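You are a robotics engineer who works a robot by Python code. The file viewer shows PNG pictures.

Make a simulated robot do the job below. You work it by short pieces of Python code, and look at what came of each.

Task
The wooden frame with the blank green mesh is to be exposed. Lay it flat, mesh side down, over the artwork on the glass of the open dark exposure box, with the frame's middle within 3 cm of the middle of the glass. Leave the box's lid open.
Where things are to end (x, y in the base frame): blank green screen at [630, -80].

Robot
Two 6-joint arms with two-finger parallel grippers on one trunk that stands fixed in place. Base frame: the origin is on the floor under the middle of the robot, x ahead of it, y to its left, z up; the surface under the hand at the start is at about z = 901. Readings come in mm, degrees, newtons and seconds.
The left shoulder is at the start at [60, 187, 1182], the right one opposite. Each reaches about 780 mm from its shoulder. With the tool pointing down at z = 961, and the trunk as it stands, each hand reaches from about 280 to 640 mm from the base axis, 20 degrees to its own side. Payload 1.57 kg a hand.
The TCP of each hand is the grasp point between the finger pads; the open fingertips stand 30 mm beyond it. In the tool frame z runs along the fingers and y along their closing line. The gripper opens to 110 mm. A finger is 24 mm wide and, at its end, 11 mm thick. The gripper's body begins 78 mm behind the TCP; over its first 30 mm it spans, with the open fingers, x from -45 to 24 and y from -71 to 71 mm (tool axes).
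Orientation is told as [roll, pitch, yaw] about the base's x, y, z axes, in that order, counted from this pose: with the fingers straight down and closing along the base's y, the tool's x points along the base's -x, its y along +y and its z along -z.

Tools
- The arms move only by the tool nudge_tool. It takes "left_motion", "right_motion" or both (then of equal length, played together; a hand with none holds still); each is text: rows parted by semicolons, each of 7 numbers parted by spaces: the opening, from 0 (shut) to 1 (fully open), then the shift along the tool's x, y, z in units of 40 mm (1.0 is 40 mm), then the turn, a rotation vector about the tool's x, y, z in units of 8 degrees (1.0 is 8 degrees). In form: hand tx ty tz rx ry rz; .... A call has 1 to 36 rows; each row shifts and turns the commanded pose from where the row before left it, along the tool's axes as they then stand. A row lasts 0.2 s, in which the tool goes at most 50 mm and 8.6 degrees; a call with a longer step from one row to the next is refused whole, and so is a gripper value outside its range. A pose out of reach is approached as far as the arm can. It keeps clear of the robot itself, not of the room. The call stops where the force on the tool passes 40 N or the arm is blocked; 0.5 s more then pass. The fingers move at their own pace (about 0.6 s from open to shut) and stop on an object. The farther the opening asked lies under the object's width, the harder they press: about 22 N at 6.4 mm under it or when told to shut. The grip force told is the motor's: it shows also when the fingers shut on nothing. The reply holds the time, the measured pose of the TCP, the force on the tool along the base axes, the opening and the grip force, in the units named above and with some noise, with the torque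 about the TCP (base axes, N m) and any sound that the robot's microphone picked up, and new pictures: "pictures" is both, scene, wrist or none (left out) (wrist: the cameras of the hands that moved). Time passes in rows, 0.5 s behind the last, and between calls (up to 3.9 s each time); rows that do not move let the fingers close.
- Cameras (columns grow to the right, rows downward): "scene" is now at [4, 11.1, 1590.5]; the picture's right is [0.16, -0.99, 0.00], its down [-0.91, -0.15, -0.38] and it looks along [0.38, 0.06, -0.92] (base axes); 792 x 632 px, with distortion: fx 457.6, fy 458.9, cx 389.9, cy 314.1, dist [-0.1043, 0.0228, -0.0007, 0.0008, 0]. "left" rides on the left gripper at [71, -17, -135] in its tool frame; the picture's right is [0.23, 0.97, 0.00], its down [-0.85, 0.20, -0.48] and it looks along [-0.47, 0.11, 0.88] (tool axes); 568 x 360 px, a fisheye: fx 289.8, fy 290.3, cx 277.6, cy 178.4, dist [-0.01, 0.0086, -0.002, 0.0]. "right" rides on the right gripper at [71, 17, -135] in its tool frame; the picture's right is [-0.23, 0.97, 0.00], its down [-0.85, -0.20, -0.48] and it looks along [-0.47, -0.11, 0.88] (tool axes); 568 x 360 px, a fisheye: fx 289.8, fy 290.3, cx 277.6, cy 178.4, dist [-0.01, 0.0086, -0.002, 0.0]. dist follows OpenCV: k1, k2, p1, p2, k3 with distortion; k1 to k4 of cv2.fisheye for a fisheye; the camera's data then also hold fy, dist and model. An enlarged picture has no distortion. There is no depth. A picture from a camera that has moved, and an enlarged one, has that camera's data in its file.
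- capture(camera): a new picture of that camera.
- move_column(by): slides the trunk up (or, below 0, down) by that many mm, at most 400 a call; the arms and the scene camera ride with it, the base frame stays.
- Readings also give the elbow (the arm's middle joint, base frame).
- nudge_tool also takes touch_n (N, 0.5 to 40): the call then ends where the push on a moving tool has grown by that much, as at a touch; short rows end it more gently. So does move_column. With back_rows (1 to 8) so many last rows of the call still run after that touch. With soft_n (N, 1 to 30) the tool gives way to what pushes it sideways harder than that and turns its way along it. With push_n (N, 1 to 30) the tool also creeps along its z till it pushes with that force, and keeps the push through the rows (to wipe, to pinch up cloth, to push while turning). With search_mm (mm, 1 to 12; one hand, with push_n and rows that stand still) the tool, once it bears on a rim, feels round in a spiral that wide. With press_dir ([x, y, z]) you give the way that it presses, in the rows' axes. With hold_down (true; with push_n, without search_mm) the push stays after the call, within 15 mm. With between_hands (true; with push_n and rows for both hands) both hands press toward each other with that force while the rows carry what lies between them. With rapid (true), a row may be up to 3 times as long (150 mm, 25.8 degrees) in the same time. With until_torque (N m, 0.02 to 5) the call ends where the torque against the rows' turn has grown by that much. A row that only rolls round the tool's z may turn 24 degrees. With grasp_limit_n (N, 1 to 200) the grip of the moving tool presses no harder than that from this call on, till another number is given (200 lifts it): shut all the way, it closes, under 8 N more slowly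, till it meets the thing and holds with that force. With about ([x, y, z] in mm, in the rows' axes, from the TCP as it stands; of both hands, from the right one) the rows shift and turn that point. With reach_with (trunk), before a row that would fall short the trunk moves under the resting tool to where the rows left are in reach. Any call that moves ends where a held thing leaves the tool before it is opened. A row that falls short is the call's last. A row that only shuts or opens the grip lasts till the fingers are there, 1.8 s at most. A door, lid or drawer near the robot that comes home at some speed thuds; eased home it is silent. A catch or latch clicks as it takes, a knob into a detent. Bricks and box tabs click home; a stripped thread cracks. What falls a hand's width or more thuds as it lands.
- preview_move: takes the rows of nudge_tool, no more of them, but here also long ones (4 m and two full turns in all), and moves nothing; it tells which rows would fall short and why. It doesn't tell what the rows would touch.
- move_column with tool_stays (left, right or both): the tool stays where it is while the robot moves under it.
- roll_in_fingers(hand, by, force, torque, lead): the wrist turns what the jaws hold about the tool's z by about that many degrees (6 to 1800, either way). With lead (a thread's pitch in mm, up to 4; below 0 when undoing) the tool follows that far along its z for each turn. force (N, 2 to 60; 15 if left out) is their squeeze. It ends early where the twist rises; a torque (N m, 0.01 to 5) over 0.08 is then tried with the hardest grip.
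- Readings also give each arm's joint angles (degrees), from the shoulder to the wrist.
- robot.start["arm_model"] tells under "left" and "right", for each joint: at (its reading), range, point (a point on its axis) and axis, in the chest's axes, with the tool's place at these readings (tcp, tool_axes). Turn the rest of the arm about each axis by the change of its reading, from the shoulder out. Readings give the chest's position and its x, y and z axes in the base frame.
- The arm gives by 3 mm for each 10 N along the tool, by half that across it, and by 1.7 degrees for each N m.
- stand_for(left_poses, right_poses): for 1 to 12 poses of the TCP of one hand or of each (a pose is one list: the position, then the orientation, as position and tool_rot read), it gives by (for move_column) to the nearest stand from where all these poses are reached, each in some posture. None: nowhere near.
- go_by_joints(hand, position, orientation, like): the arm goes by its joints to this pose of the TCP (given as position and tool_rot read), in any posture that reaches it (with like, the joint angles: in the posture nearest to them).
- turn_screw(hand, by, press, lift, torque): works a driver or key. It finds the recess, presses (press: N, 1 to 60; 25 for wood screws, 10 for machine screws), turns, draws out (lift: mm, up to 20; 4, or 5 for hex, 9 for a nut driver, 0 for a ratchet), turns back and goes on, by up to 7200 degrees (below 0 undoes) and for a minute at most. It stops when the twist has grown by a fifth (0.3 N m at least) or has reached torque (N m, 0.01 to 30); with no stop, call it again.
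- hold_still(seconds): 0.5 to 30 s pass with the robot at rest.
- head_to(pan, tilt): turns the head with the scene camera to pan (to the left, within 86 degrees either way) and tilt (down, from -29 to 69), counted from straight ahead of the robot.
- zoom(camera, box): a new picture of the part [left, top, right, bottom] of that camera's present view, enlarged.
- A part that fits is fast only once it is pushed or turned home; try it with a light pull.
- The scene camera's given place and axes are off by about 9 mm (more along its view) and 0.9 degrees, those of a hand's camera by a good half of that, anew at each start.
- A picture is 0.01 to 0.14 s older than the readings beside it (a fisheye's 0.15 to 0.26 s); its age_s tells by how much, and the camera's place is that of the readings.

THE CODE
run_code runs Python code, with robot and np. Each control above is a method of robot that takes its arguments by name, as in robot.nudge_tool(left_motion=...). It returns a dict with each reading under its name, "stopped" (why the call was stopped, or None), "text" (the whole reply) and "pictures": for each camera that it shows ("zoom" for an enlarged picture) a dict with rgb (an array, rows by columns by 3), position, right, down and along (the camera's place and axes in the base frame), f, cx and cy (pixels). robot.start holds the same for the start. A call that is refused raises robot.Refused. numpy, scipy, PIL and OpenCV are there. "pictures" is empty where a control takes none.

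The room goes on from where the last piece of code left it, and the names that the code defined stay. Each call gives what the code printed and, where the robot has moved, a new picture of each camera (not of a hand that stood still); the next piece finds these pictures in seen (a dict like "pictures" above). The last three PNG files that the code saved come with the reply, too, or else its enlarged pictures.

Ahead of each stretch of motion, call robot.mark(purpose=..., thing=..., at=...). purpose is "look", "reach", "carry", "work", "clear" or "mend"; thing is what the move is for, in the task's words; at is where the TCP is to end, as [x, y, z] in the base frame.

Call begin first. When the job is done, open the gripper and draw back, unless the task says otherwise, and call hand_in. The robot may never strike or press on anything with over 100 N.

Request:
begin()

```text
The code runs in /workdir/runs/start0.
time_s: 0.0
left_position: [375.1, 246.0, 1104.2]
left_tool_rot: [0.0, 0.0, 0.0]
left_force: [-1.3, -0.2, -0.7]
left_ft_torque: [0.02, -0.01, 0.0]
left_opening: 110.0
left_grasp_force: 0.0
left_joint angles: [10.6, 11.4, 0.0, 111.3, 0.0, 57.2, -10.6]
left_elbow: [150.5, 207.3, 1455.1]
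right_position: [504.5, -74.7, 1147.1]
right_tool_rot: [-0.1, 0.1, -0.1]
right_force: [-0.2, -0.4, 0.4]
right_ft_torque: [-0.01, -0.02, 0.0]
right_opening: 110.3
right_grasp_force: 0.1
right_joint angles: [-14.2, 38.2, 0.0, 58.1, 0.0, 83.7, 14.2]
right_elbow: [257.1, -137.0, 1386.4]
trunk travel left (down, up): [-710.0, 280.0]
chest position: [0.6, 0.1, 1181.2]
chest axes: [[1.0, -0.0002, -0.0014], [0.0002, 1.0, -0.0005], [0.0014, 0.0005, 1.0]]
head pan, tilt: [9.5, 67.3]
at 0 s; pictures: scene, right, left
```

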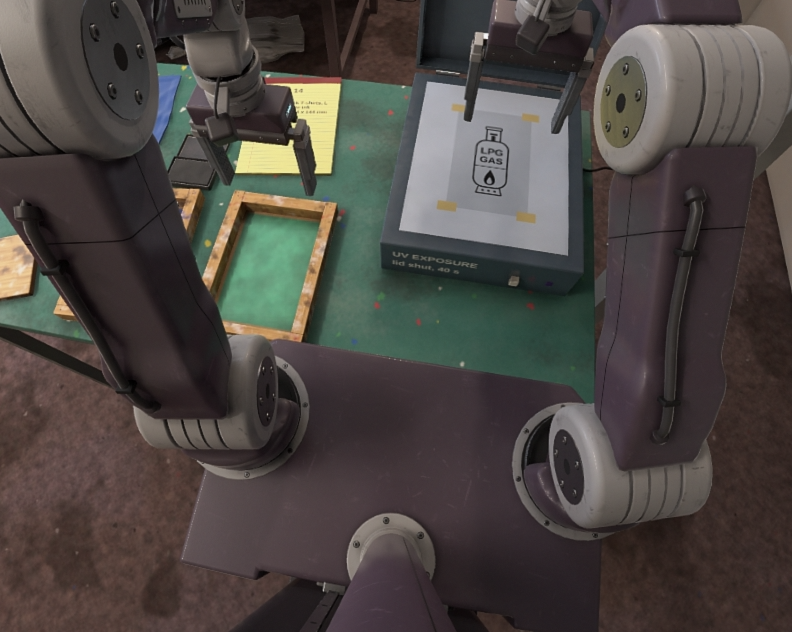

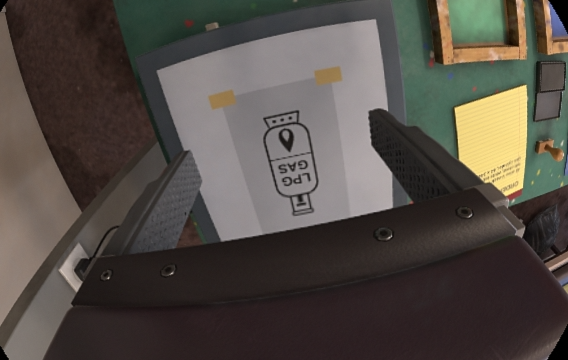

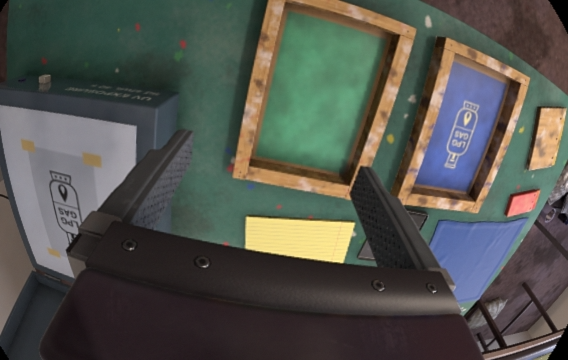

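```python
import cv2
from PIL import Image
S=robot.start
print(S.keys())
for k,v in S['pictures'].items():
    print(k,{a:(b if a!='rgb' else b.shape) for a,b in v.items()})
print(S['arm_model'])
z1=robot.zoom(camera='scene',box=[170,160,380,360])
print({a:(b if a!='rgb' else b.shape) for a,b in z1['pictures']['zoom'].items()})
z2=robot.zoom(camera='scene',box=[360,40,620,310])
z3=robot.zoom(camera='left',box=[210,0,440,220])
```

```text
dict_keys(['stopped', 'text', 'time_s', 'left_position', 'left_tool_rot', 'left_force', 'left_ft_torque', 'left_opening', 'left_grasp_force', 'left_joint angles', 'left_elbow', 'right_position', 'right_tool_rot', 'right_force', 'right_ft_torque', 'right_opening', 'right_grasp_force', 'right_joint angles', 'right_elbow', 'trunk travel left (down, up)', 'chest position', 'chest axes', 'head pan, tilt', 'pictures', 'arm_model'])
scene {'position': array([   4. ,   11.1, 1590.5]), 'right': array([ 1.647e-01, -9.863e-01,  2.000e-04]), 'down': array([-0.9108, -0.1522, -0.3839]), 'along': array([ 0.3787,  0.063 , -0.9234]), 'f': 457.6, 'cx': 389.9, 'cy': 314.1, 'fy': 458.9, 'dist': array([-0.1043,  0.0228, -0.0007,  0.0008,  0.    ]), 'model': 'radial', 'age_s': 0.102, 'rgb': (632, 792, 3)}
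right {'position': array([ 432.7,  -58.5, 1282.2]), 'right': array([ 2.276e-01,  9.737e-01, -8.000e-04]), 'down': array([ 0.8552, -0.1995,  0.4784]), 'along': array([ 0.4657, -0.1095, -0.8782]), 'f': 289.8, 'cx': 277.6, 'cy': 178.4, 'fy': 290.3, 'dist': array([-0.01  ,  0.0086, -0.002 ,  0.    ]), 'model': 'fisheye', 'age_s': 0.249, 'rgb': (360, 568, 3)}
left {'position': array([ 301.5,  231.4, 1237.8]), 'right': array([-0.2267,  0.974 ,  0.001 ]), 'down': array([0.8552, 0.1985, 0.4789]), 'along': array([ 0.4662,  0.1094, -0.8779]), 'f': 289.8, 'cx': 277.6, 'cy': 178.4, 'fy': 290.3, 'dist': array([-0.01  ,  0.0086, -0.002 ,  0.    ]), 'model': 'fisheye', 'age_s': 0.222, 'rgb': (360, 568, 3)}
{'left': {'at': [10.62, 11.44, 0.0, 111.29, -0.02, 57.17, -10.61], 'range': [[-129.0, 129.0], [-18.0, 155.0], [0.0, 0.0], [2.0, 147.0], [-164.0, 164.0], [-55.0, 115.0], [-172.0, 172.0]], 'point': [[58.5, 186.9, -99.5], [58.4, 186.8, 0.5], [75.0, 189.9, 84.5], [145.9, 203.2, 274.0], [230.1, 219.0, 258.8], [371.6, 245.5, 166.6], [371.8, 245.6, 96.6]], 'axis': [[-0.0014, -0.0005, 1.0], [-0.1843, 0.9829, 0.0002], [0.0, 0.0, 0.0], [-0.1843, 0.9829, 0.0002], [-0.8276, -0.1553, 0.5395], [-0.1841, 0.9829, 0.0005], [-0.0031, -0.0011, 1.0]], 'slides': [False, False, False, False, False, False, False], 'tcp': [372.3, 245.7, -76.4], 'tool_axes': [[-1.0, 0.0, -0.0031], [0.0, 1.0, 0.0011], [0.0031, 0.0011, -1.0]]}, 'right': {'at': [-14.21, 38.19, 0.0, 58.1, -0.01, 83.68, 14.22], 'range': [[-129.0, 129.0], [-18.0, 155.0], [0.0, 0.0], [2.0, 147.0], [-164.0, 164.0], [-55.0, 115.0], [-172.0, 172.0]], 'point': [[58.5, -187.9, -99.7], [58.4, -187.9, 0.3], [109.7, -175.0, 67.8], [254.8, -138.2, 204.5], [335.8, -117.7, 229.0], [500.5, -76.0, 210.5], [500.6, -76.0, 140.5]], 'axis': [[0.0014, 0.0005, -1.0],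 [-0.2455, 0.9694, 0.0001], [0.0, 0.0, 0.0], [-0.2455, 0.9694, 0.0001], [0.9637, 0.244, -0.1083], [-0.2455, 0.9694, 0.0], [0.0017, 0.0004, -1.0]], 'slides': [False, False, False, False, False, False, False], 'tcp': [500.9, -75.9, -32.5], 'tool_axes': [[-1.0, 0.0002, -0.0017], [0.0002, 1.0, 0.0004], [0.0017, 0.0004, -1.0]]}}
{'position': array([   4. ,   11.1, 1590.5]), 'right': array([ 1.647e-01, -9.863e-01,  2.000e-04]), 'down': array([-0.9108, -0.1522, -0.3839]), 'along': array([ 0.3787,  0.063 , -0.9234]), 'f': 1402.4, 'cx': 760.8, 'cy': 488.0, 'age_s': 0.102, 'rgb': (632, 792, 3)}
at 0 s; pictures: 002_zoom.png, 003_zoom.png, 004_zoom.png
```

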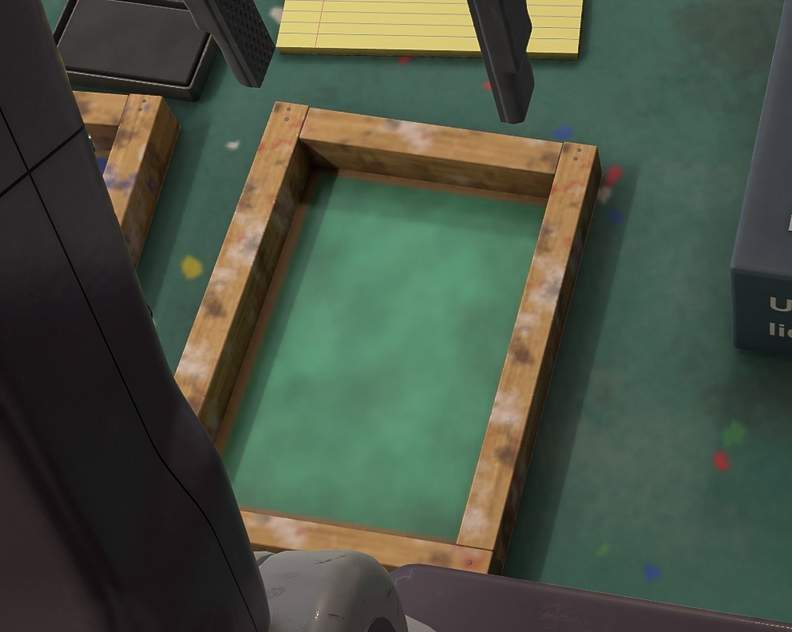

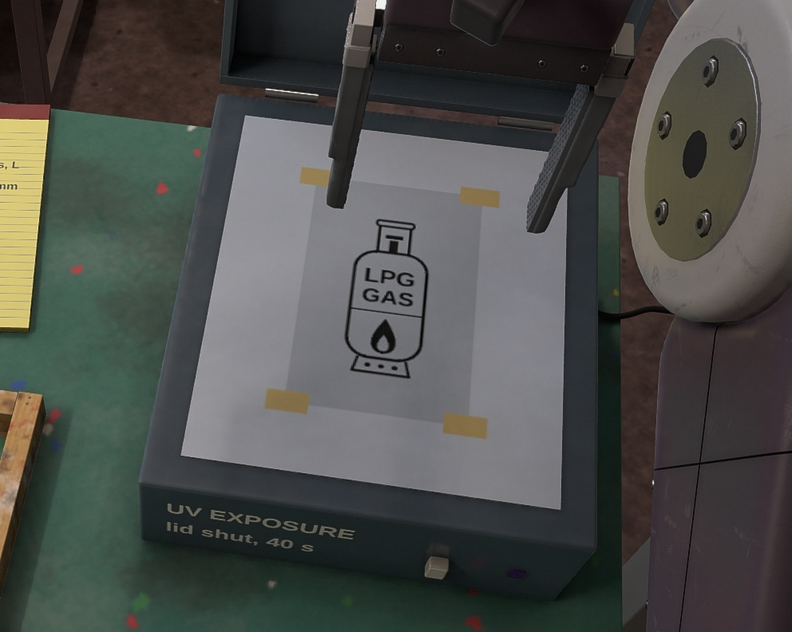

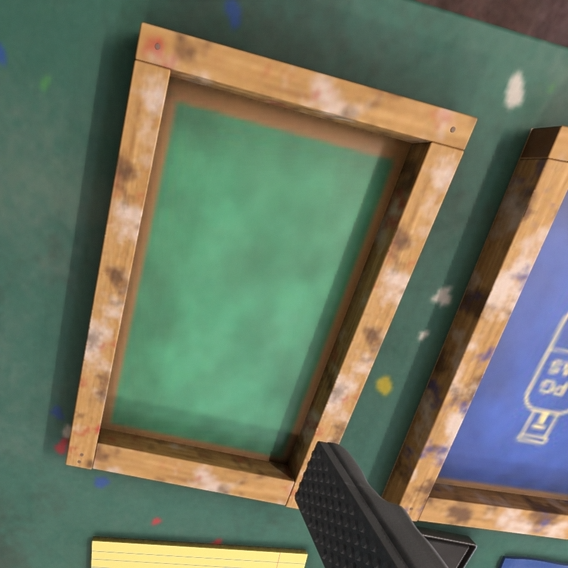

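```python
def ray(p,uv):
    u,v=uv
    f=p['f']; fy=p.get('fy',f)
    K=np.array([[f,0,p['cx']],[0,fy,p['cy']],[0,0,1.]])
    pt=np.array([[[u,v]]],float)
    m=p.get('model')
    if m=='fisheye': x,y=cv2.fisheye.undistortPoints(pt,K,np.array(p['dist'],float))[0,0]
    elif m=='radial': x,y=cv2.undistortPoints(pt,K,np.array(p['dist'],float))[0,0]
    else: x,y=(u-p['cx'])/f,(v-p['cy'])/fy
    d=x*np.array(p['right'])+y*np.array(p['down'])+np.array(p['along'])
    return np.array(p['position'],float),d/np.linalg.norm(d)
def onz(p,uv,z):
    o,d=ray(p,uv); return o+d*(z-o[2])/d[2]
def tri(*obs):
    A=np.zeros((3,3));b=np.zeros(3)
    rs=[ray(p,uv) for p,uv in obs]
    for o,d in rs:
        M=np.eye(3)-np.outer(d,d);A+=M;b+=M@o
    X=np.linalg.solve(A,b)
    return X,[round(float(np.linalg.norm(np.cross(X-o,d))),1) for o,d in rs]
def proj(p,X):
    X=np.array(X,float)-p['position']
    c=np.array([X@p['right'],X@p['down'],X@p['along']])
    f=p['f']; fy=p.get('fy',f)
    K=np.array([[f,0,p['cx']],[0,fy,p['cy']],[0,0,1.]])
    m=p.get('model')
    if m=='fisheye': return cv2.fisheye.projectPoints(c.reshape(1,1,3),np.zeros(3),np.zeros(3),K,np.array(p['dist'],float))[0][0,0]
    if m=='radial': return cv2.projectPoints(c.reshape(1,1,3),np.zeros(3),np.zeros(3),K,np.array(p['dist'],float))[0][0,0]
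    return np.array([f*c[0]/c[2]+p['cx'],fy*c[1]/c[2]+p['cy']])
np.set_printoptions(precision=1,suppress=True)
Z1=z1['pictures']['zoom'];Z2=z2['pictures']['zoom'];Z3=z3['pictures']['zoom']
print('far right top',tri((Z1,(598,146)),(Z3,(67,464))))
print('near right joint outer',tri((Z1,(494,550)),(Z3,(135,59))))
print('near right inner top',tri((Z1,(457,544)),(Z3,(171,70))))
print('far right inner top',tri((Z1,(555,174)),(Z3,(98,443))))
print('far left inner top',tri((Z1,(299,138)),(Z3,(296,480))))
print('blue spot',tri((Z1,(563,132)),(Z3,(101,482))))
print('yellow spot',tri((Z1,(191,267)),(Z3,(384,385))))
print('white spot',tri((Z1,(233,146)),(Z3,(340,470))))
print('green spot',tri((Z1,(603,550)),(Z3,(46,83))))
z4=robot.zoom(camera='right',box=[130,0,420,250])
z5=robot.zoom(camera='right',box=[400,0,568,130])
z6=robot.zoom(camera='left',box=[0,60,200,300])
```

```text
far right top (array([540.3, 210.7, 821.1]), [2.7, 2.7])
near right joint outer (array([251.8, 208.7, 830.5]), [0.6, 0.6])
near right inner top (array([252.1, 230.8, 829.9]), [0.6, 0.6])
far right inner top (array([511.9, 232.8, 825.3]), [2.2, 2.2])
far left inner top (array([488.5, 387.4, 862.5]), [2.0, 2.0])
blue spot (array([565.2, 243. , 796.7]), [2.3, 2.3])
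yellow spot (array([411.3, 446.5, 818.6]), [0.8, 0.8])
white spot (array([458.7, 406.9, 890.5]), [1.6, 1.6])
green spot (array([273.5, 152.8, 796.8]), [0.7, 0.7])
at 0 s; pictures: 005_zoom.png, 006_zoom.png, 007_zoom.png
```

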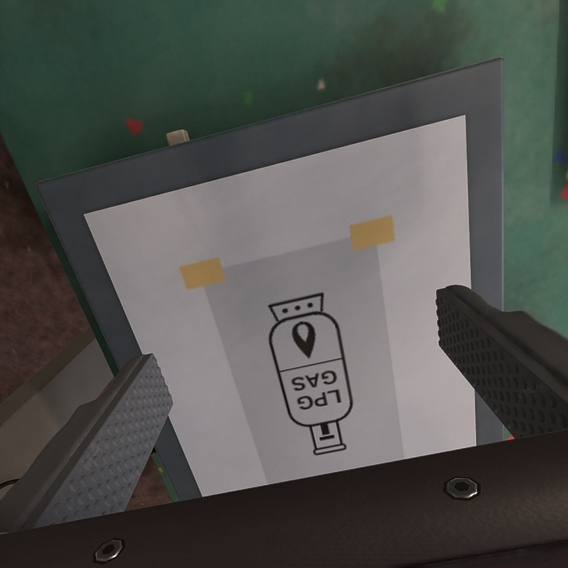

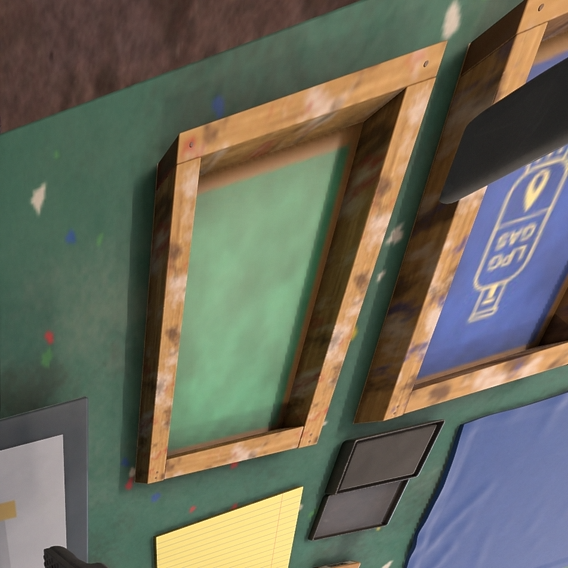

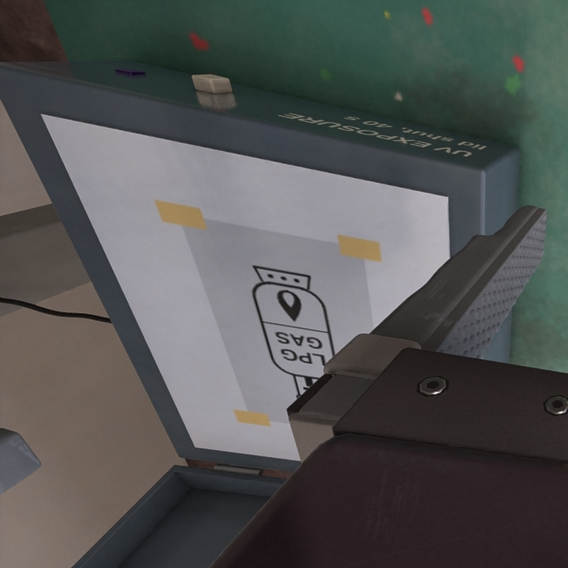

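```python
Z4=z4['pictures']['zoom'];Z5=z5['pictures']['zoom'];Z6=z6['pictures']['zoom']
obs={
'F far right top':[(Z1,(598,146)),(Z3,(67,464)),(Z5,(148,483))],
'F near right top':[(Z3,(142,23)),(Z5,(180,132))],
'F near left top':[(Z3,(477,119)),(Z5,(446,41))],
'F far left top':[(Z1,(276,101)),(Z5,(318,443))],
'F near right inner top':[(Z1,(457,544)),(Z3,(171,70)),(Z5,(201,156))],
'F near left inner top':[(Z3,(429,142)),(Z5,(406,89))],
'F far right inner top':[(Z1,(555,174)),(Z3,(98,443)),(Z5,(168,457))],
'F far left inner top':[(Z1,(299,138)),(Z5,(303,426))],
'F nail nr':[(Z1,(470,562)),(Z3,(157,46)),(Z5,(190,145))],
'blue spot':[(Z1,(563,132)),(Z3,(101,482)),(Z5,(155,497))],
'yellow spot':[(Z1,(191,267)),(Z3,(384,385))],
'white spot':[(Z3,(514,90)),(Z5,(452,18))],
'green spot':[(Z1,(603,550)),(Z3,(46,83)),(Z5,(99,240))],
'red spot':[(Z1,(721,461)),(Z5,(49,338)),(Z6,(518,63))],
'G near left':[(Z2,(181,456)),(Z4,(465,115)),(Z6,(448,197)),(Z5,(63,435))],
'G near right':[(Z2,(561,509)),(Z4,(84,214)),(Z6,(41,114))],
'G far right':[(Z2,(568,147)),(Z6,(194,447))],
'tape nl':[(Z2,(287,401)),(Z4,(372,232)),(Z6,(360,248))],
'tape nr':[(Z2,(465,426)),(Z4,(202,273)),(Z6,(181,215))],
'tape fr':[(Z2,(480,197)),(Z6,(252,417))],
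'B near left':[(Z2,(140,483)),(Z4,(502,59)),(Z6,(484,169))],
'B near right':[(Z2,(596,548)),(Z4,(38,182))],
}
for k,o in obs.items(): print(k,*tri(*o))
for uv in [(181,456),(561,509),(568,147),(245,116)]: print(onz(Z2,uv,901))
```

```text
F far right top [524.9 207.7 840.9] [4.9, 5.1, 5.3]
F near right top [230.3 207.6 840.7] [5.8, 5.8]
F near left top [231.3 415.6 841.4] [4.0, 4.0]
F far left top [522.1 413.9 846.5] [3.4, 3.4]
F near right inner top [248.5 228.2 841. ] [1.1, 5.6, 5.5]
F near left inner top [249.9 392.3 843.5] [3.2, 3.2]
F far right inner top [497.7 228.8 844.7] [4.1, 5.3, 5.6]
F far left inner top [497.9 391.6 844.2] [3.8, 3.8]
F nail nr [239.3 217.9 840.3] [0.7, 5.4, 5.5]
blue spot [553.5 239.4 810.1] [4.2, 4.1, 5.7]
yellow spot [411.3 446.5 818.6] [0.8, 0.8]
white spot [207.1 443.6 814. ] [4.0, 4.0]
green spot [269.2 151.5 808.5] [1.6, 6.0, 6.0]
red spot [336.7  93.1 809.1] [2.2, 5.7, 5.7]
G near left [439.3  71.1 907.5] [4.9, 4.5, 7.6, 3.7]
G near right [ 442.  -225.9  906. ] [4.6, 8.3, 8.0]
G far right [ 840.7 -234.3  896.4] [2.2, 2.2]
tape nl [506.1  -5.1 905.6] [5.3, 7.0, 6.2]
tape nr [ 507.2 -149.7  904.4] [4.5, 8.1, 7.2]
tape fr [ 772.3 -157.1  892.4] [0.2, 0.2]
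B near left [412.9  99.  902.9] [4.3, 5.5, 5.4]
B near right [ 406.1 -248.2  919. ] [3.6, 3.6]
[447.7  68.4 901. ]
[ 448.6 -232.   901. ]
[ 838.5 -232.8  901. ]
[828.5  67.9 901. ]
at 0 s; pictures: none, as the robot has not moved
```

```python
from scipy.optimize import least_squares
from scipy.spatial.transform import Rotation as Rot
camof={id(Z1):0,id(Z2):0,id(Z3):1,id(Z6):1,id(Z4):2,id(Z5):2}
def corr(p,c):
    q=dict(p); B=np.array([p['right'],p['down'],p['along']]).T
    B2=B@Rot.from_rotvec(np.radians(c[3:])).as_matrix()
    q['position']=p['position']+B@c[:3]; q['right'],q['down'],q['along']=B2.T
    return q
obs['G far left']=[(Z2,(245,116))]
def grp(k): return 0 if k[0]=='F' else (1 if 'spot' in k else (2 if k[0] in 'Gt' else None))
def BA(obs):
    keys=[k for k in obs if k[0]!='B']
    X0=[tri(*obs[k])[0] if len(obs[k])>1 else onz(*obs[k][0],901) for k in keys]
    def res(x):
        C=x[:18].reshape(3,6); H=x[18:21]; X=x[21:].reshape(-1,3); r=[]
        r+=list(C[0]/[5,5,8,.55,.55,.55])+list(C[1]/[3,3,4,.3,.3,.3])+list(C[2]/[3,3,4,.3,.3,.3])
        r.append((H[2]-901)/2)
        for k,P in zip(keys,X):
            for p,uv in obs[k]: r+=list((proj(corr(p,C[camof[id(p)]]),P)-uv)/1.2)
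            if grp(k) is not None: r.append((P[2]-H[grp(k)])/0.5)
        return np.array(r)
    s=least_squares(res,np.r_[np.zeros(18),840,808,901,np.ravel(X0)])
    print('cost',s.cost); print(np.round(s.x[:18].reshape(3,6),2).tolist()); print('H',s.x[18:21])
    P=dict(zip(keys,s.x[21:].reshape(-1,3)))
    for k in keys: print(k,P[k])
    return s.x[:18].reshape(3,6),s.x[18:21],P
C,H,P=BA(obs)
z7=robot.zoom(camera='scene',box=[225,65,350,185])
z8=robot.zoom(camera='left',box=[340,20,470,150])
```

```text
cost 19.44892165893895
[[-2.49, -0.1, 3.27, -0.44, -0.13, 0.01], [-0.16, -2.97, -5.03, 0.22, 0.09, 0.46], [0.99, 2.74, 4.57, -0.0, 0.29, -0.07]]
H [832.3 800.8 901.1]
F far right top [525.4 210.  832.2]
F near right top [226.3 210.5 832.4]
F near left top [227.2 424.1 832. ]
F far left top [525.4 425.  832.3]
F near right inner top [244.7 232.  832.3]
F near left inner top [245.5 401.2 832.2]
F far right inner top [499.6 232.5 832.4]
F far left inner top [500.2 401.3 832.1]
F nail nr [235.4 221.4 832.2]
blue spot [554.4 242.8 800.7]
yellow spot [411.6 457.3 800.8]
white spot [201.1 455.7 800.9]
green spot [265.7 154.1 800.7]
red spot [334.   94.8 800.7]
G near left [439.7  72.3 901. ]
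G near right [ 439.7 -226.   901.2]
G far right [ 820.1 -226.5  901.3]
tape nl [504.4  -4.8 901.1]
tape nr [ 504.6 -149.   901.1]
tape fr [ 749.2 -148.9  901.1]
G far left [812.6  71.  901.1]
at 0 s; pictures: 008_zoom.png, 009_zoom.png
```

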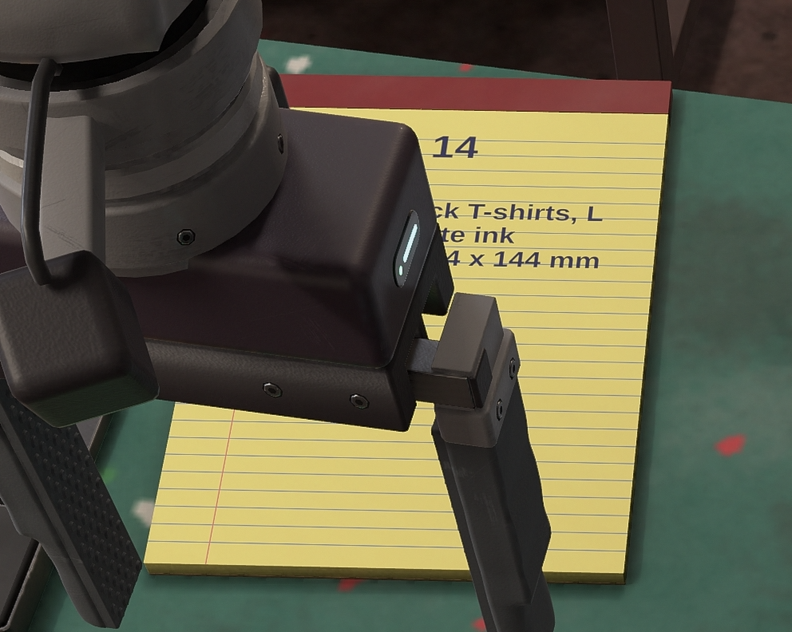

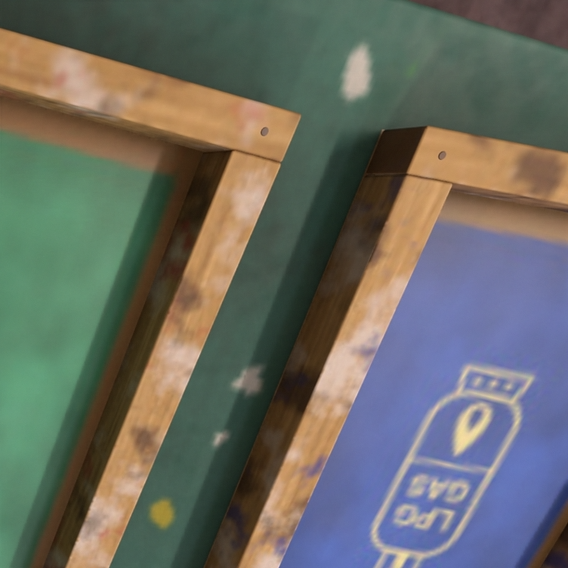

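```python
Z8=corr(z8['pictures']['zoom'],C[1])
print('blue frame corner',onz(Z8,(383,130),801),onz(Z8,(428,126),832),onz(Z8,(240,567),832))
print('green left bar',onz(Z8,(280,162),832),onz(Z8,(232,151),832),onz(Z8,(110,567),832),onz(Z8,(68,567),832))
sc=corr(S['pictures']['scene'],C[0])
print('wall foot',onz(sc,(770,210),0),onz(sc,(790,290),0))
R0=np.diag([-1.,1,-1])
def Rof(rpy): return Rot.from_euler('xyz',rpy,degrees=True).as_matrix()@R0
def rows_from(p0,R_0,poses):
    out=[];p=np.array(p0,float);R=R_0
    for g,pn,Rn in poses:
        t=R.T@(np.array(pn,float)-p)/40; r=np.degrees(Rot.from_matrix(R.T@Rn).as_rotvec())/8
        out.append(' '.join(f'{v:.4f}' for v in [g,*t,*r])); p=np.array(pn,float);R=Rn
    return '; '.join(out)
def ease(s): return s*s*(3-2*s)
def bez(pts,s):
    pts=[np.array(p,float) for p in pts]
    while len(pts)>1: pts=[a+(b-a)*s for a,b in zip(pts,pts[1:])]
    return pts[0]
def path(pts,rpy0,rpy1,g0,g1,n):
    Ra,Rb=Rof(rpy0),Rof(rpy1); w=Rot.from_matrix(Ra.T@Rb).as_rotvec(); ps=[]
    for i in range(1,n+1):
        s=ease(i/n); ps.append((g0+(g1-g0)*s,bez(pts,s),Ra@Rot.from_rotvec(w*s).as_matrix()))
    return rows_from(pts[0],Ra,ps)
for a in (10,15,18,20,25):
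    o=[0,-a,0]
    r=robot.stand_for(left_poses=[[371,413,838]+o,[371,413,990]+o,[625,16,990]+o,[625,16,938]+o])
    print(a,r['text'])
o=[0,-20,0]
rows=rows_from(S['left_position'],Rof(S['left_tool_rot']),[(0.5,p,Rof(o)) for p in ([365,413,900],[371,413,838],[371,413,990],[625,16,990],[625,16,938],[590,16,1040])])
print(robot.preview_move(left_motion=rows)['text'])
```

```text
blue frame corner [218.4 478.7 801. ] [218.4 479.  832. ] [422.6 494.  832. ]
green left bar [244.3 424.3 832. ] [245.1 402.3 832. ] [437.8 425.7 832. ] [442.8 403.6 832. ]
wall foot [ 1412.6 -1466.4     0. ] [ 1017.3 -1486.4     0. ]
10 by: None
15 by: None
18 by: None
20 by: None
25 by: None
left hand would fall short: row 4, 5, 6 (row 4: the arm would meet the other arm; short by 18.0 mm and 0.0 degrees; the last pose is in reach with the trunk moved by 200.0 mm; with reach_with the robot looks for a place from which the rows are in reach)
at 0 s; pictures: scene
```

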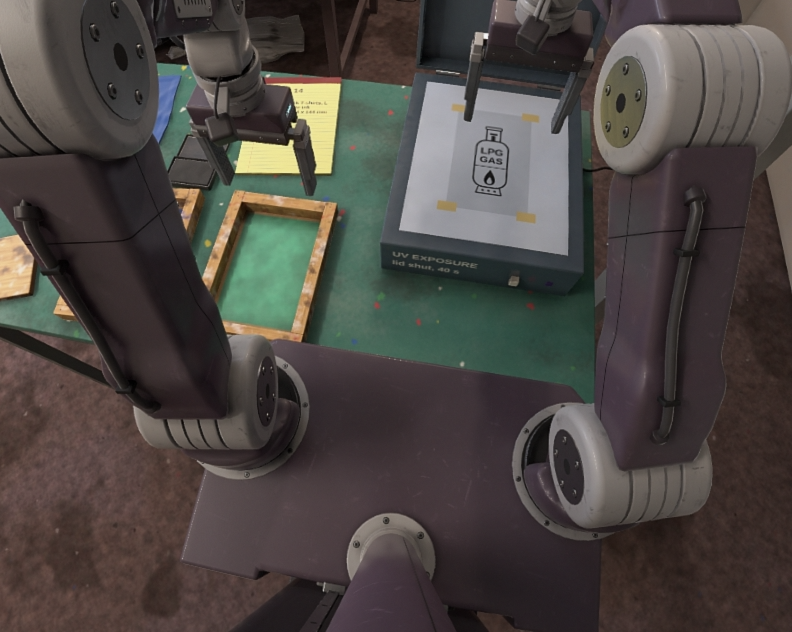

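```python
for a in (15,18,20,25):
    o=[0,-a,0]
    W=([365,413,900],[371,413,838],[371,413,990],[625,16,990],[625,16,938],[590,16,1040])
    rows=rows_from(S['left_position'],Rof(S['left_tool_rot']),[(0.5,p,Rof(o)) for p in W])
    rr=rows_from(S['right_position'],Rof(S['right_tool_rot']),[(1,[420,-270,1147],Rof([0,0,0])) for p in W])
    print(a,robot.preview_move(left_motion=rows,right_motion=rr)['text'])
    print(robot.stand_for(left_poses=[list(p)+o for p in W],right_poses=[[420,-270,1147,0,0,0]]*6)['text'])
```

```text
15 every row is in reach
by: None
18 every row is in reach
by: None
20 every row is in reach
by: None
25 every row is in reach
by: None
at 0 s; pictures: scene
```

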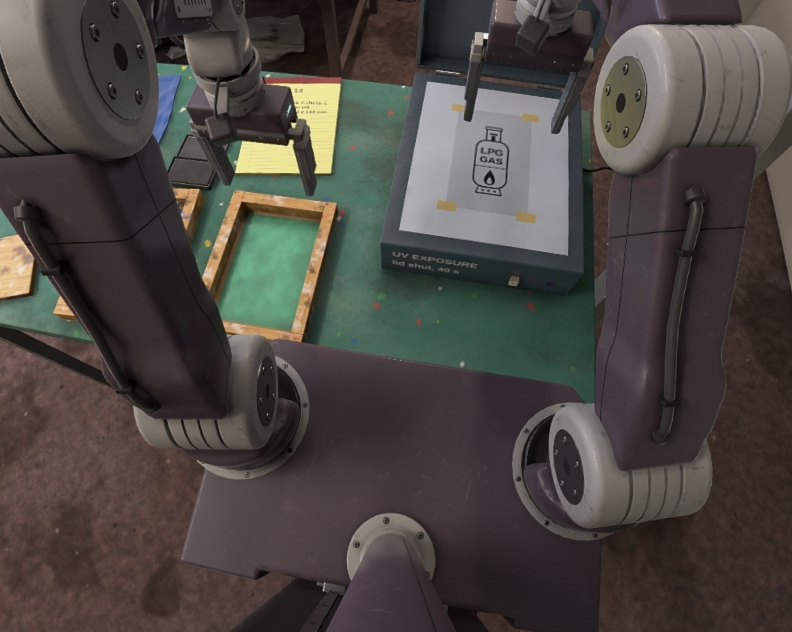

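```python
o=[0,-20,0]
for p in W: print(p,robot.stand_for(left_poses=[list(p)+o])['text'])
AM=S['arm_model']['left']
def fk(q,AM=AM):
    R=np.eye(3);t=np.zeros(3)
    for i in range(7):
        ax=np.array(AM['axis'][i]); 
        if not ax.any(): continue
        Ri=Rot.from_rotvec(ax*np.radians(q[i]-AM['at'][i])).as_matrix(); p=np.array(AM['point'][i])
        t=t+R@(p-Ri@p); R=R@Ri
    return R@np.array(AM['tcp'])+t+np.array(S['chest position']),R@np.array(AM['tool_axes']).T
def ik(p,rpy):
    def f(q):
        a,b=fk(q); return np.r_[a-p,200*Rot.from_matrix(b.T@Rof(rpy)).as_rotvec(),1e-3*(q-np.array(AM['at']))]
    s=least_squares(f,np.array(AM['at'])); return s.x,np.linalg.norm(s.fun[:6])
for a in (15,18,20):
    print(a)
    for p in W: print(p,*ik(np.array(p),[0,-a,0]))
```

```text
[365, 413, 900] by: 0.0
[371, 413, 838] by: 0.0
[371, 413, 990] by: 0.0
[625, 16, 990] by: None
[625, 16, 938] by: None
[590, 16, 1040] by: 200.0
15
[365, 413, 900] [  42.9   44.2    0.   117.9 -123.7  -12.2   82.4] 0.0005400793303307896
[371, 413, 838] [ 42.2  56.2   0.  112.9 -88.6 -10.   47.3] 0.0005037109428385801
[371, 413, 990] [ 42.2  29.3   0.  116.9  24.6  24.7 -63.8] 8.92913468617607e-05
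[625, 16, 990] [-18.7  69.5   0.   34.   -5.3  62.4  20.6] 0.00020459002023872955
[625, 16, 938] [-18.8  74.2   0.   36.   -5.7  55.8  21.4] 0.0001758838522417593
[590, 16, 1040] [-20.   53.7   0.   55.3  -6.   57.2  22.7] 7.289927337007175e-05
18
[365, 413, 900] [  44.4   44.1   -0.   120.1 -102.2  -12.7   59.6] 0.00045366281633127154
[371, 413, 838] [ 43.7  56.4   0.  114.9 -70.4 -13.1  27.6] 0.0002705976111879097
[371, 413, 990] [ 43.7  28.7  -0.  119.4  34.1  22.3 -74.3] 0.0001272794594887317
[625, 16, 990] [-19.2  64.5  -0.   45.4  -7.2  53.3  22.6] 0.0001053478419411821
[625, 16, 938] [-19.2  69.7   0.   46.5  -7.9  47.1  23.7] 9.60187565223842e-05
[590, 16, 1040] [-20.5  50.7  -0.   62.   -8.   50.7  24.7] 5.4149573345412514e-05
20
[365, 413, 900] [ 45.4  44.2  -0.  121.5 -90.1 -14.1  46.5] 0.00035550405451755294
[371, 413, 838] [ 44.7  56.6  -0.  116.2 -63.  -15.6  19.3] 0.0001846575090012654
[371, 413, 990] [ 44.6  28.4   0.  121.   41.6  21.2 -82.5] 0.00016020925031650006
[625, 16, 990] [-19.5  62.1  -0.   51.   -8.7  48.3  24.2] 7.863944573544036e-05
[625, 16, 938] [-19.5  67.6  -0.   51.8  -9.7  42.2  25.6] 7.279896645782045e-05
[590, 16, 1040] [-20.9  49.    0.   66.   -9.6  46.7  26.3] 4.664961262081457e-05
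at 0 s; pictures: scene
```

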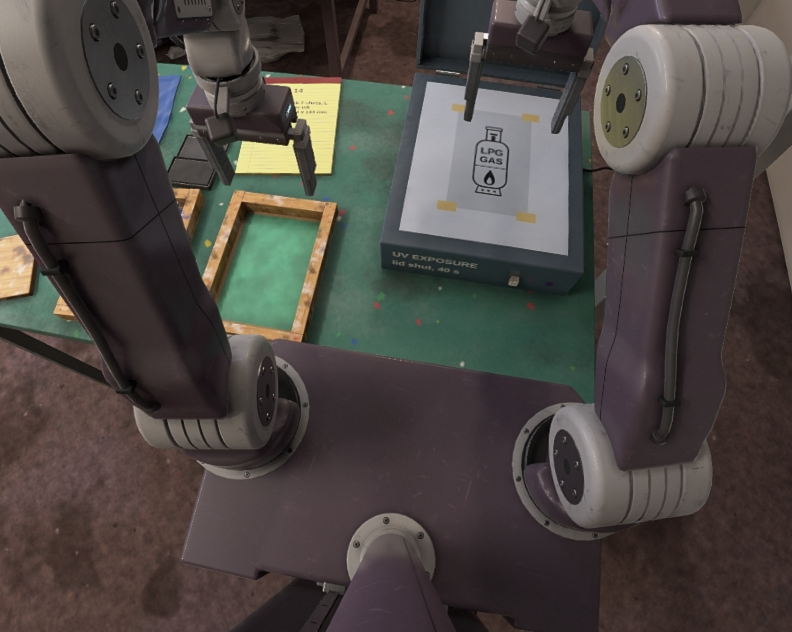

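```python
AMR=S['arm_model']['right']
def ikr(p,rpy):
    def f(q):
        a,b=fk(q,AMR); return np.r_[a-p,200*Rot.from_matrix(b.T@Rof(rpy)).as_rotvec(),1e-3*(q-np.array(AMR['at']))]
    s=least_squares(f,np.array(AMR['at'])); return s.x,round(np.linalg.norm(s.fun[:6]),2)
WR=([440,100,1050],[360,221,900],[372,221,837],[372,221,980],[626,-175,980],[626,-175,937],[590,-175,1060])
for a in (10,12,15,18):
    print(a)
    o=[0,-a,0]
    for p in WR: print(p,*ikr(np.array(p),o))
    rr=rows_from(S['right_position'],Rof(S['right_tool_rot']),[(0.5,p,Rof(o)) for p in WR])
    for L in ([375,400,1104],[350,440,1104]):
        rl=rows_from(S['left_position'],Rof(S['left_tool_rot']),[(1,L,Rof([0,0,0])) for p in WR])
        print(L,robot.preview_move(left_motion=rl,right_motion=rr)['text'])
```

```text
10
[440, 100, 1050] [-40.3  39.7   0.   79.   -7.9  54.   44.6] 0.0
[360, 221, 900] [-57.7  63.9   0.   66.7 -12.   44.7  65.8] 0.0
[372, 221, 837] [-56.5  74.9  -0.   58.5 -12.5  41.9  65.4] 0.0
[372, 221, 980] [-56.5  55.9   0.   63.7 -10.1  55.3  61.8] 0.0
[626, -175, 980] [-1.4 66.7  0.  41.2 -0.3 62.2  1.5] 0.0
[626, -175, 937] [-1.4 70.8  0.  42.4 -0.3 56.9  1.5] 0.0
[590, -175, 1060] [-1.5 49.6  0.  57.6 -0.3 62.8  1.6] 0.0
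[375, 400, 1104] every row is in reach
[350, 440, 1104] every row is in reach
12
[440, 100, 1050] [-41.   38.6  -0.   81.5 -10.   51.3  46.7] 0.0
[360, 221, 900] [-58.5  63.2  -0.   68.7 -15.1  42.8  69.1] 0.0
[372, 221, 837] [-57.3  74.1   0.   60.7 -15.8  39.8  69. ] 0.0
[372, 221, 980] [-57.3  55.   -0.   66.  -12.6  53.2  64.3] 0.0
[626, -175, 980] [-1.4 63.6 -0.  48.  -0.4 56.4  1.6] 0.0
[626, -175, 937] [-1.4 68.  -0.  48.9 -0.4 51.2  1.6] 0.0
[590, -175, 1060] [-1.5 47.4 -0.  62.3 -0.4 58.4  1.7] 0.0
[375, 400, 1104] every row is in reach
[350, 440, 1104] every row is in reach
15
[440, 100, 1050] [-42.1  37.   -0.   85.2 -13.6  47.5  50.4] 0.0
[360, 221, 900] [-59.8  62.4   0.   71.4 -20.1  40.3  74.5] 0.0
[372, 221, 837] [-58.6  73.2  -0.   63.7 -21.4  37.1  75. ] 0.0
[372, 221, 980] [-58.5  53.8   0.   69.2 -16.6  50.3  68.4] 0.0
[626, -175, 980] [-1.5 60.   0.  56.2 -0.5 48.8  1.8] 0.0
[626, -175, 937] [-1.5 64.6  0.  56.8 -0.6 43.6  1.8] 0.0
[590, -175, 1060] [-1.6 44.5  0.  68.5 -0.5 52.   1.8] 0.0
[375, 400, 1104] every row is in reach
[350, 440, 1104] every row is in reach
18
[440, 100, 1050] [-43.2  35.6   0.   88.6 -17.7  43.9  54.8] 0.0
[360, 221, 900] [-61.1  61.8   0.   73.9 -25.8  38.3  80.6] 0.0
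[372, 221, 837] [-59.8  72.6   0.   66.3 -27.6  35.   81.8] 0.0
[372, 221, 980] [-59.8  52.9  -0.   72.1 -21.1  47.8  73. ] 0.0
[626, -175, 980] [-1.5 57.2  0.  63.1 -0.7 41.8  2. ] 0.0
[626, -175, 937] [-1.5 62.  -0.  63.4 -0.8 36.6  2.1] 0.0
[590, -175, 1060] [-1.6 42.   0.  74.2 -0.7 45.9  2. ] 0.0
[375, 400, 1104] every row is in reach
[350, 440, 1104] every row is in reach
at 0 s; pictures: scene
```

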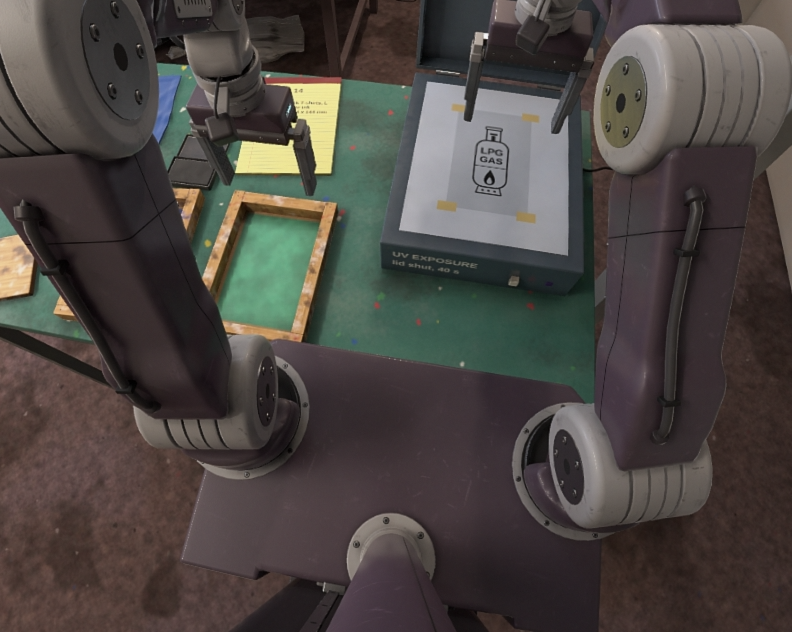

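```python
def poses(pts,rpy0,rpy1,g0,g1,n,pad=0):
    ss=np.linspace(0,1,300); Q=np.array([bez(pts,s) for s in ss]); L=np.r_[0,np.cumsum(np.linalg.norm(np.diff(Q,axis=0),axis=1))]
    Ra,Rb=Rof(rpy0),Rof(rpy1); w=Rot.from_matrix(Ra.T@Rb).as_rotvec(); ps=[]
    for i in range(1,n+1):
        e=ease(i/n); s=np.interp(e*L[-1],L,ss) if L[-1]>1e-6 else e
        ps.append((g0+(g1-g0)*e,bez(pts,s),Ra@Rot.from_rotvec(w*e).as_matrix()))
    return ps+[ps[-1]]*pad
O=[0,-12,0]
pre=np.array([361,221,890.])
pr=poses([S['right_position'],[450,80,1130],[338,221,1000],pre],S['right_tool_rot'],O,1,0.5,16)
pl=poses([S['left_position'],[350,440,1104]],S['left_tool_rot'],[0,0,0],1,1,9,7)
rr=rows_from(S['right_position'],Rof(S['right_tool_rot']),pr); rl=rows_from(S['left_position'],Rof(S['left_tool_rot']),pl)
pv=robot.preview_move(left_motion=rl,right_motion=rr)['text']; print(pv)
if 'every row is in reach' in pv:
    robot.mark(purpose='reach',thing='wooden frame with the blank green mesh',at=[372,221,837])
    r=robot.nudge_tool(left_motion=rl,right_motion=rr); print(r['text'])
```

```text
every row is in reach
time_s: 4.6
left_position: [349.6, 440.4, 1105.6]
left_tool_rot: [0.0, 0.0, 0.0]
left_force: [-0.3, -0.7, -0.3]
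left_ft_torque: [0.01, 0.05, 0.02]
left_opening: 110.0
left_grasp_force: 0.0
left_joint angles: [41.0, 23.0, 0.0, 93.7, 0.0, 63.3, -40.9]
left_elbow: [168.6, 281.2, 1430.7]
right_position: [361.0, 220.9, 891.7]
right_tool_rot: [0.1, -12.1, 0.1]
right_force: [-0.1, 0.6, 0.5]
right_ft_torque: [0.02, -0.03, -0.04]
right_opening: 54.2
right_grasp_force: 0.0
right_joint angles: [-58.4, 63.7, 0.0, 69.8, -15.5, 41.1, 69.6]
right_elbow: [201.2, 42.1, 1279.1]
left joints allow a turn about the tool's z of: [130.0, -210.0]
right joints allow a turn about the tool's z of: [100.0, -240.0]
trunk travel left (down, up): [-710.0, 280.0]
chest position: [1.1, 2.2, 1181.2]
chest axes: [[1.0, 0.0, -0.0008], [0.0, 1.0, -0.0018], [0.0008, 0.0018, 1.0]]
head pan, tilt: [9.5, 67.3]
at 5 s; pictures: scene, right, left
```

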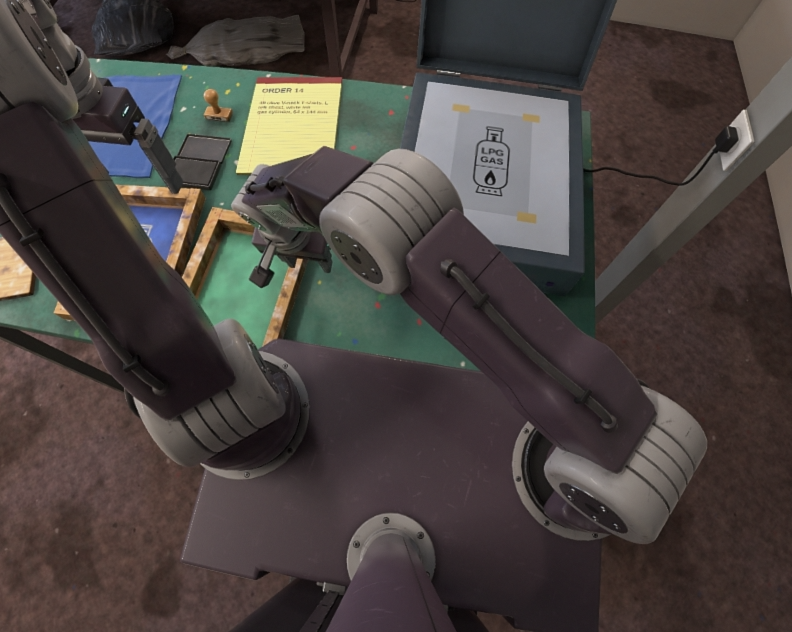

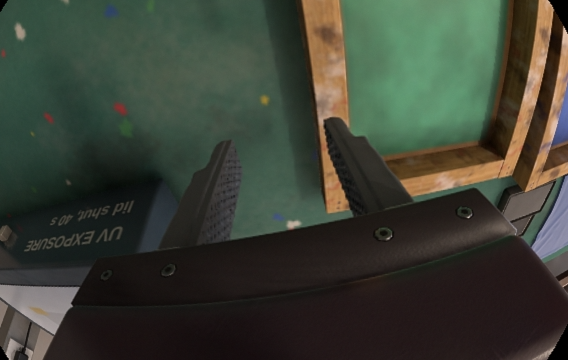

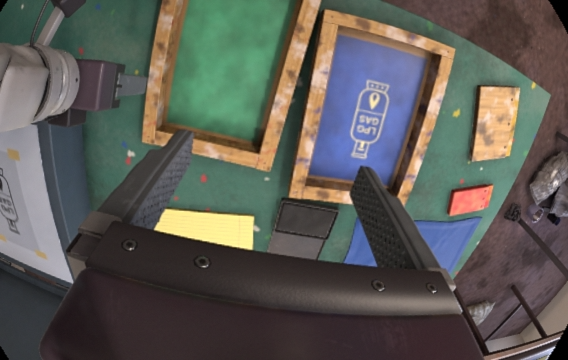

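```python
seen1=dict(seen)
a1=robot.zoom(camera='scene',box=[150,170,350,360])['pictures']['zoom']
a2=robot.zoom(camera='left',box=[125,0,345,220])['pictures']['zoom']
a3=robot.zoom(camera='right',box=[270,0,560,240])['pictures']['zoom']
```

```text
at 5 s; pictures: 045_zoom.png, 046_zoom.png, 047_zoom.png
```

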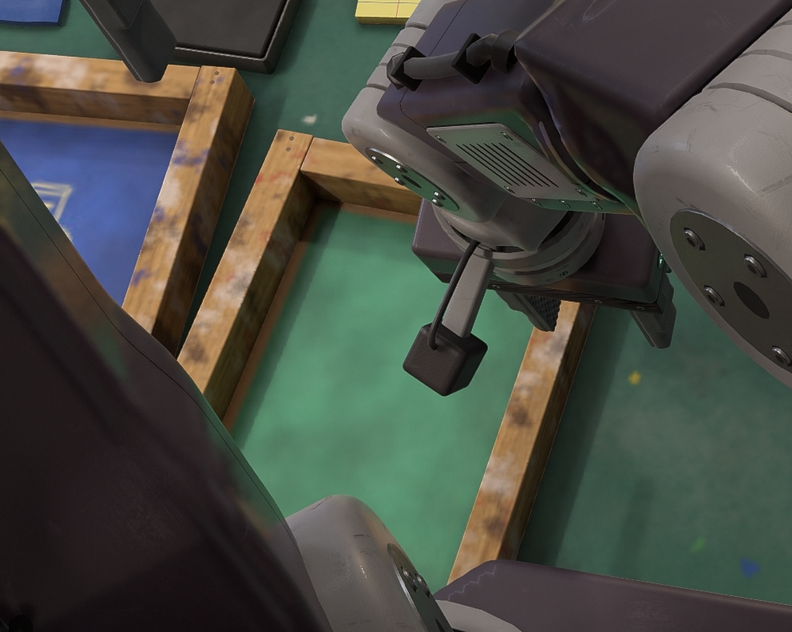

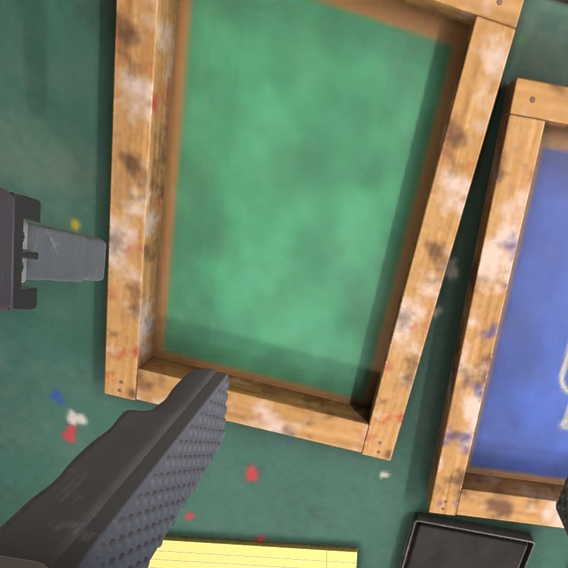

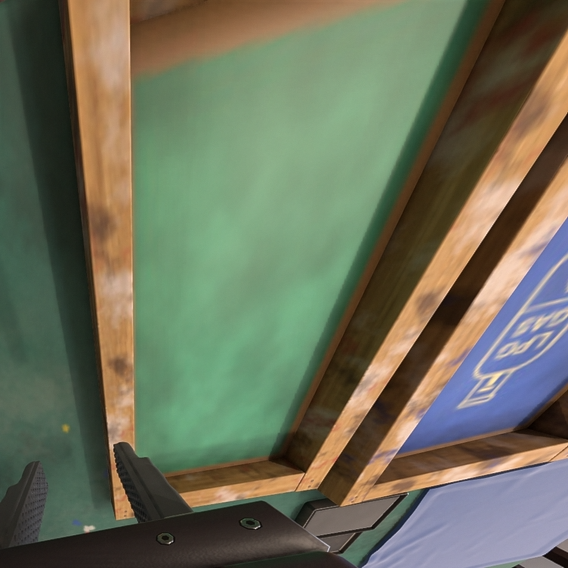

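```python
A1,A2,A3=corr(a1,C[0]),corr(a2,C[1]),corr(a3,C[2])
print('far left',onz(A1,(278,129),832),onz(A2,(391,459),832),onz(A3,(319,488),832),tri((A1,(278,129)),(A2,(391,459)),(A3,(319,488))))
print('far right',onz(A2,(105,393),832),onz(A3,(115,519),832),tri((A2,(105,393)),(A3,(115,519))))
print('near left joint',onz(A2,(516,28),832),onz(A2,(476,16),832))
print('right bar outer (left cam)',onz(A2,(117,0),832),onz(A2,(110,200),832))
print('right bar inner (left cam)',onz(A2,(156,0),832),onz(A2,(138,368),832))
print('right bar outer (right cam)',onz(A3,(70,0),832),onz(A3,(96,300),832))
print('right bar inner (right cam)',onz(A3,(130,0),832),onz(A3,(133,300),832),onz(A3,(134,440),832))
print('blue spot',onz(A2,(57,397),801),onz(A3,(77,522),801),tri((A2,(57,397)),(A3,(77,522))))
print('yellow spot',tri((A1,(634,378)),(A2,(75,225)),(A3,(66,428))))
print('blue frame near corner',onz(A2,(517,78),832),'far',onz(A2,(433,512),832),onz(A1,(236,68),832),onz(corr(Z1,C[0]),(164,96),832))
```

```text
far left [477.5 459.3 832. ] [478.  459.9 832. ] [475.8 462.4 832. ] (array([476.3, 459.9, 833.1]), [1.4, 1.0, 2.1])
far right [470.5 244.1 832. ] [465.4 246.3 832. ] (array([469.8, 245.2, 830.1]), [2.0, 2.0])
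near left joint [197.5 471.7 832. ] [197.3 448.4 832. ]
right bar outer (left cam) [234.1 253.9 832. ] [337.6 249.1 832. ]
right bar inner (left cam) [229.4 274.8 832. ] [445.8 267.5 832. ]
right bar outer (right cam) [190.5 260.2 832. ] [273.6 256.  832. ]
right bar inner (right cam) [194.7 281.3 832. ] [278.4 277.5 832. ] [371.3 273.  832. ]
blue spot [497.1 193.7 801. ] [492.4 198.2 801. ] (array([495.6, 196. , 800.5]), [2.6, 2.6])
yellow spot (array([362.4, 214.1, 800.8]), [0.7, 2.3, 2.5])
blue frame near corner [219.8 479.5 832. ] far [518.1 503.5 832. ] [517.1 499.5 832. ] [517.4 498.6 832. ]
at 5 s; pictures: none, as the robot has not moved
```

```python
G=np.array([315.5,263.0,838]); OG=[0,-12,-2.5]
p0=r['right_position']; o0=r['right_tool_rot']
pr=poses([p0,[318,260,896],[303,264,893],G],o0,OG,0.5,0.5,9)
for g,p,R in pr: print(p)
rr=rows_from(p0,Rof(o0),pr)
pv=robot.preview_move(right_motion=rr)['text']; print(pv)
if 'every row is in reach' in pv:
    robot.mark(purpose='reach',thing='wooden frame with the blank green mesh',at=G.tolist())
    r=robot.nudge_tool(right_motion=rr); print(r['text'])
    b2=robot.zoom(camera='left',box=[100,0,260,160])['pictures']['zoom']
    b3=robot.zoom(camera='right',box=[190,50,390,240])['pictures']['zoom']
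```

```text
[358.2 223.4 892. ]
[350.7 230.1 892.6]
[339.6 239.5 893.1]
[326.2 250.3 891.6]
[314.1 259.6 882.6]
[311.3 262.7 866.1]
[312.8 263.1 851.6]
[314.7 263.1 841.7]
[315.5 263.  838. ]
every row is in reach
time_s: 6.7
left_position: [349.5, 440.6, 1105.4]
left_tool_rot: [0.0, 0.0, 0.0]
left_force: [-0.5, 0.1, -0.1]
left_ft_torque: [0.0, 0.03, -0.02]
left_opening: 110.0
left_grasp_force: 0.0
left_joint angles: [40.9, 22.9, 0.0, 93.7, 0.0, 63.3, -40.9]
left_elbow: [168.6, 281.2, 1430.7]
right_position: [313.8, 262.6, 837.7]
right_tool_rot: [-0.2, -11.9, -2.1]
right_force: [-0.4, 0.2, 0.0]
right_ft_torque: [-0.01, 0.02, 0.02]
right_opening: 54.2
right_grasp_force: 0.0
right_joint angles: [-65.7, 76.0, 0.0, 55.9, -15.9, 44.7, 78.9]
right_elbow: [177.5, 72.9, 1221.2]
right joints allow a turn about the tool's z of: [90.0, -250.0]
trunk travel left (down, up): [-710.0, 280.0]
chest position: [1.1, 2.5, 1181.2]
chest axes: [[1.0, 0.0, -0.0007], [0.0, 1.0, -0.0021], [0.0007, 0.0021, 1.0]]
head pan, tilt: [9.5, 67.3]
at 7 s; pictures: scene, right, 050_zoom.png, 051_zoom.png
```

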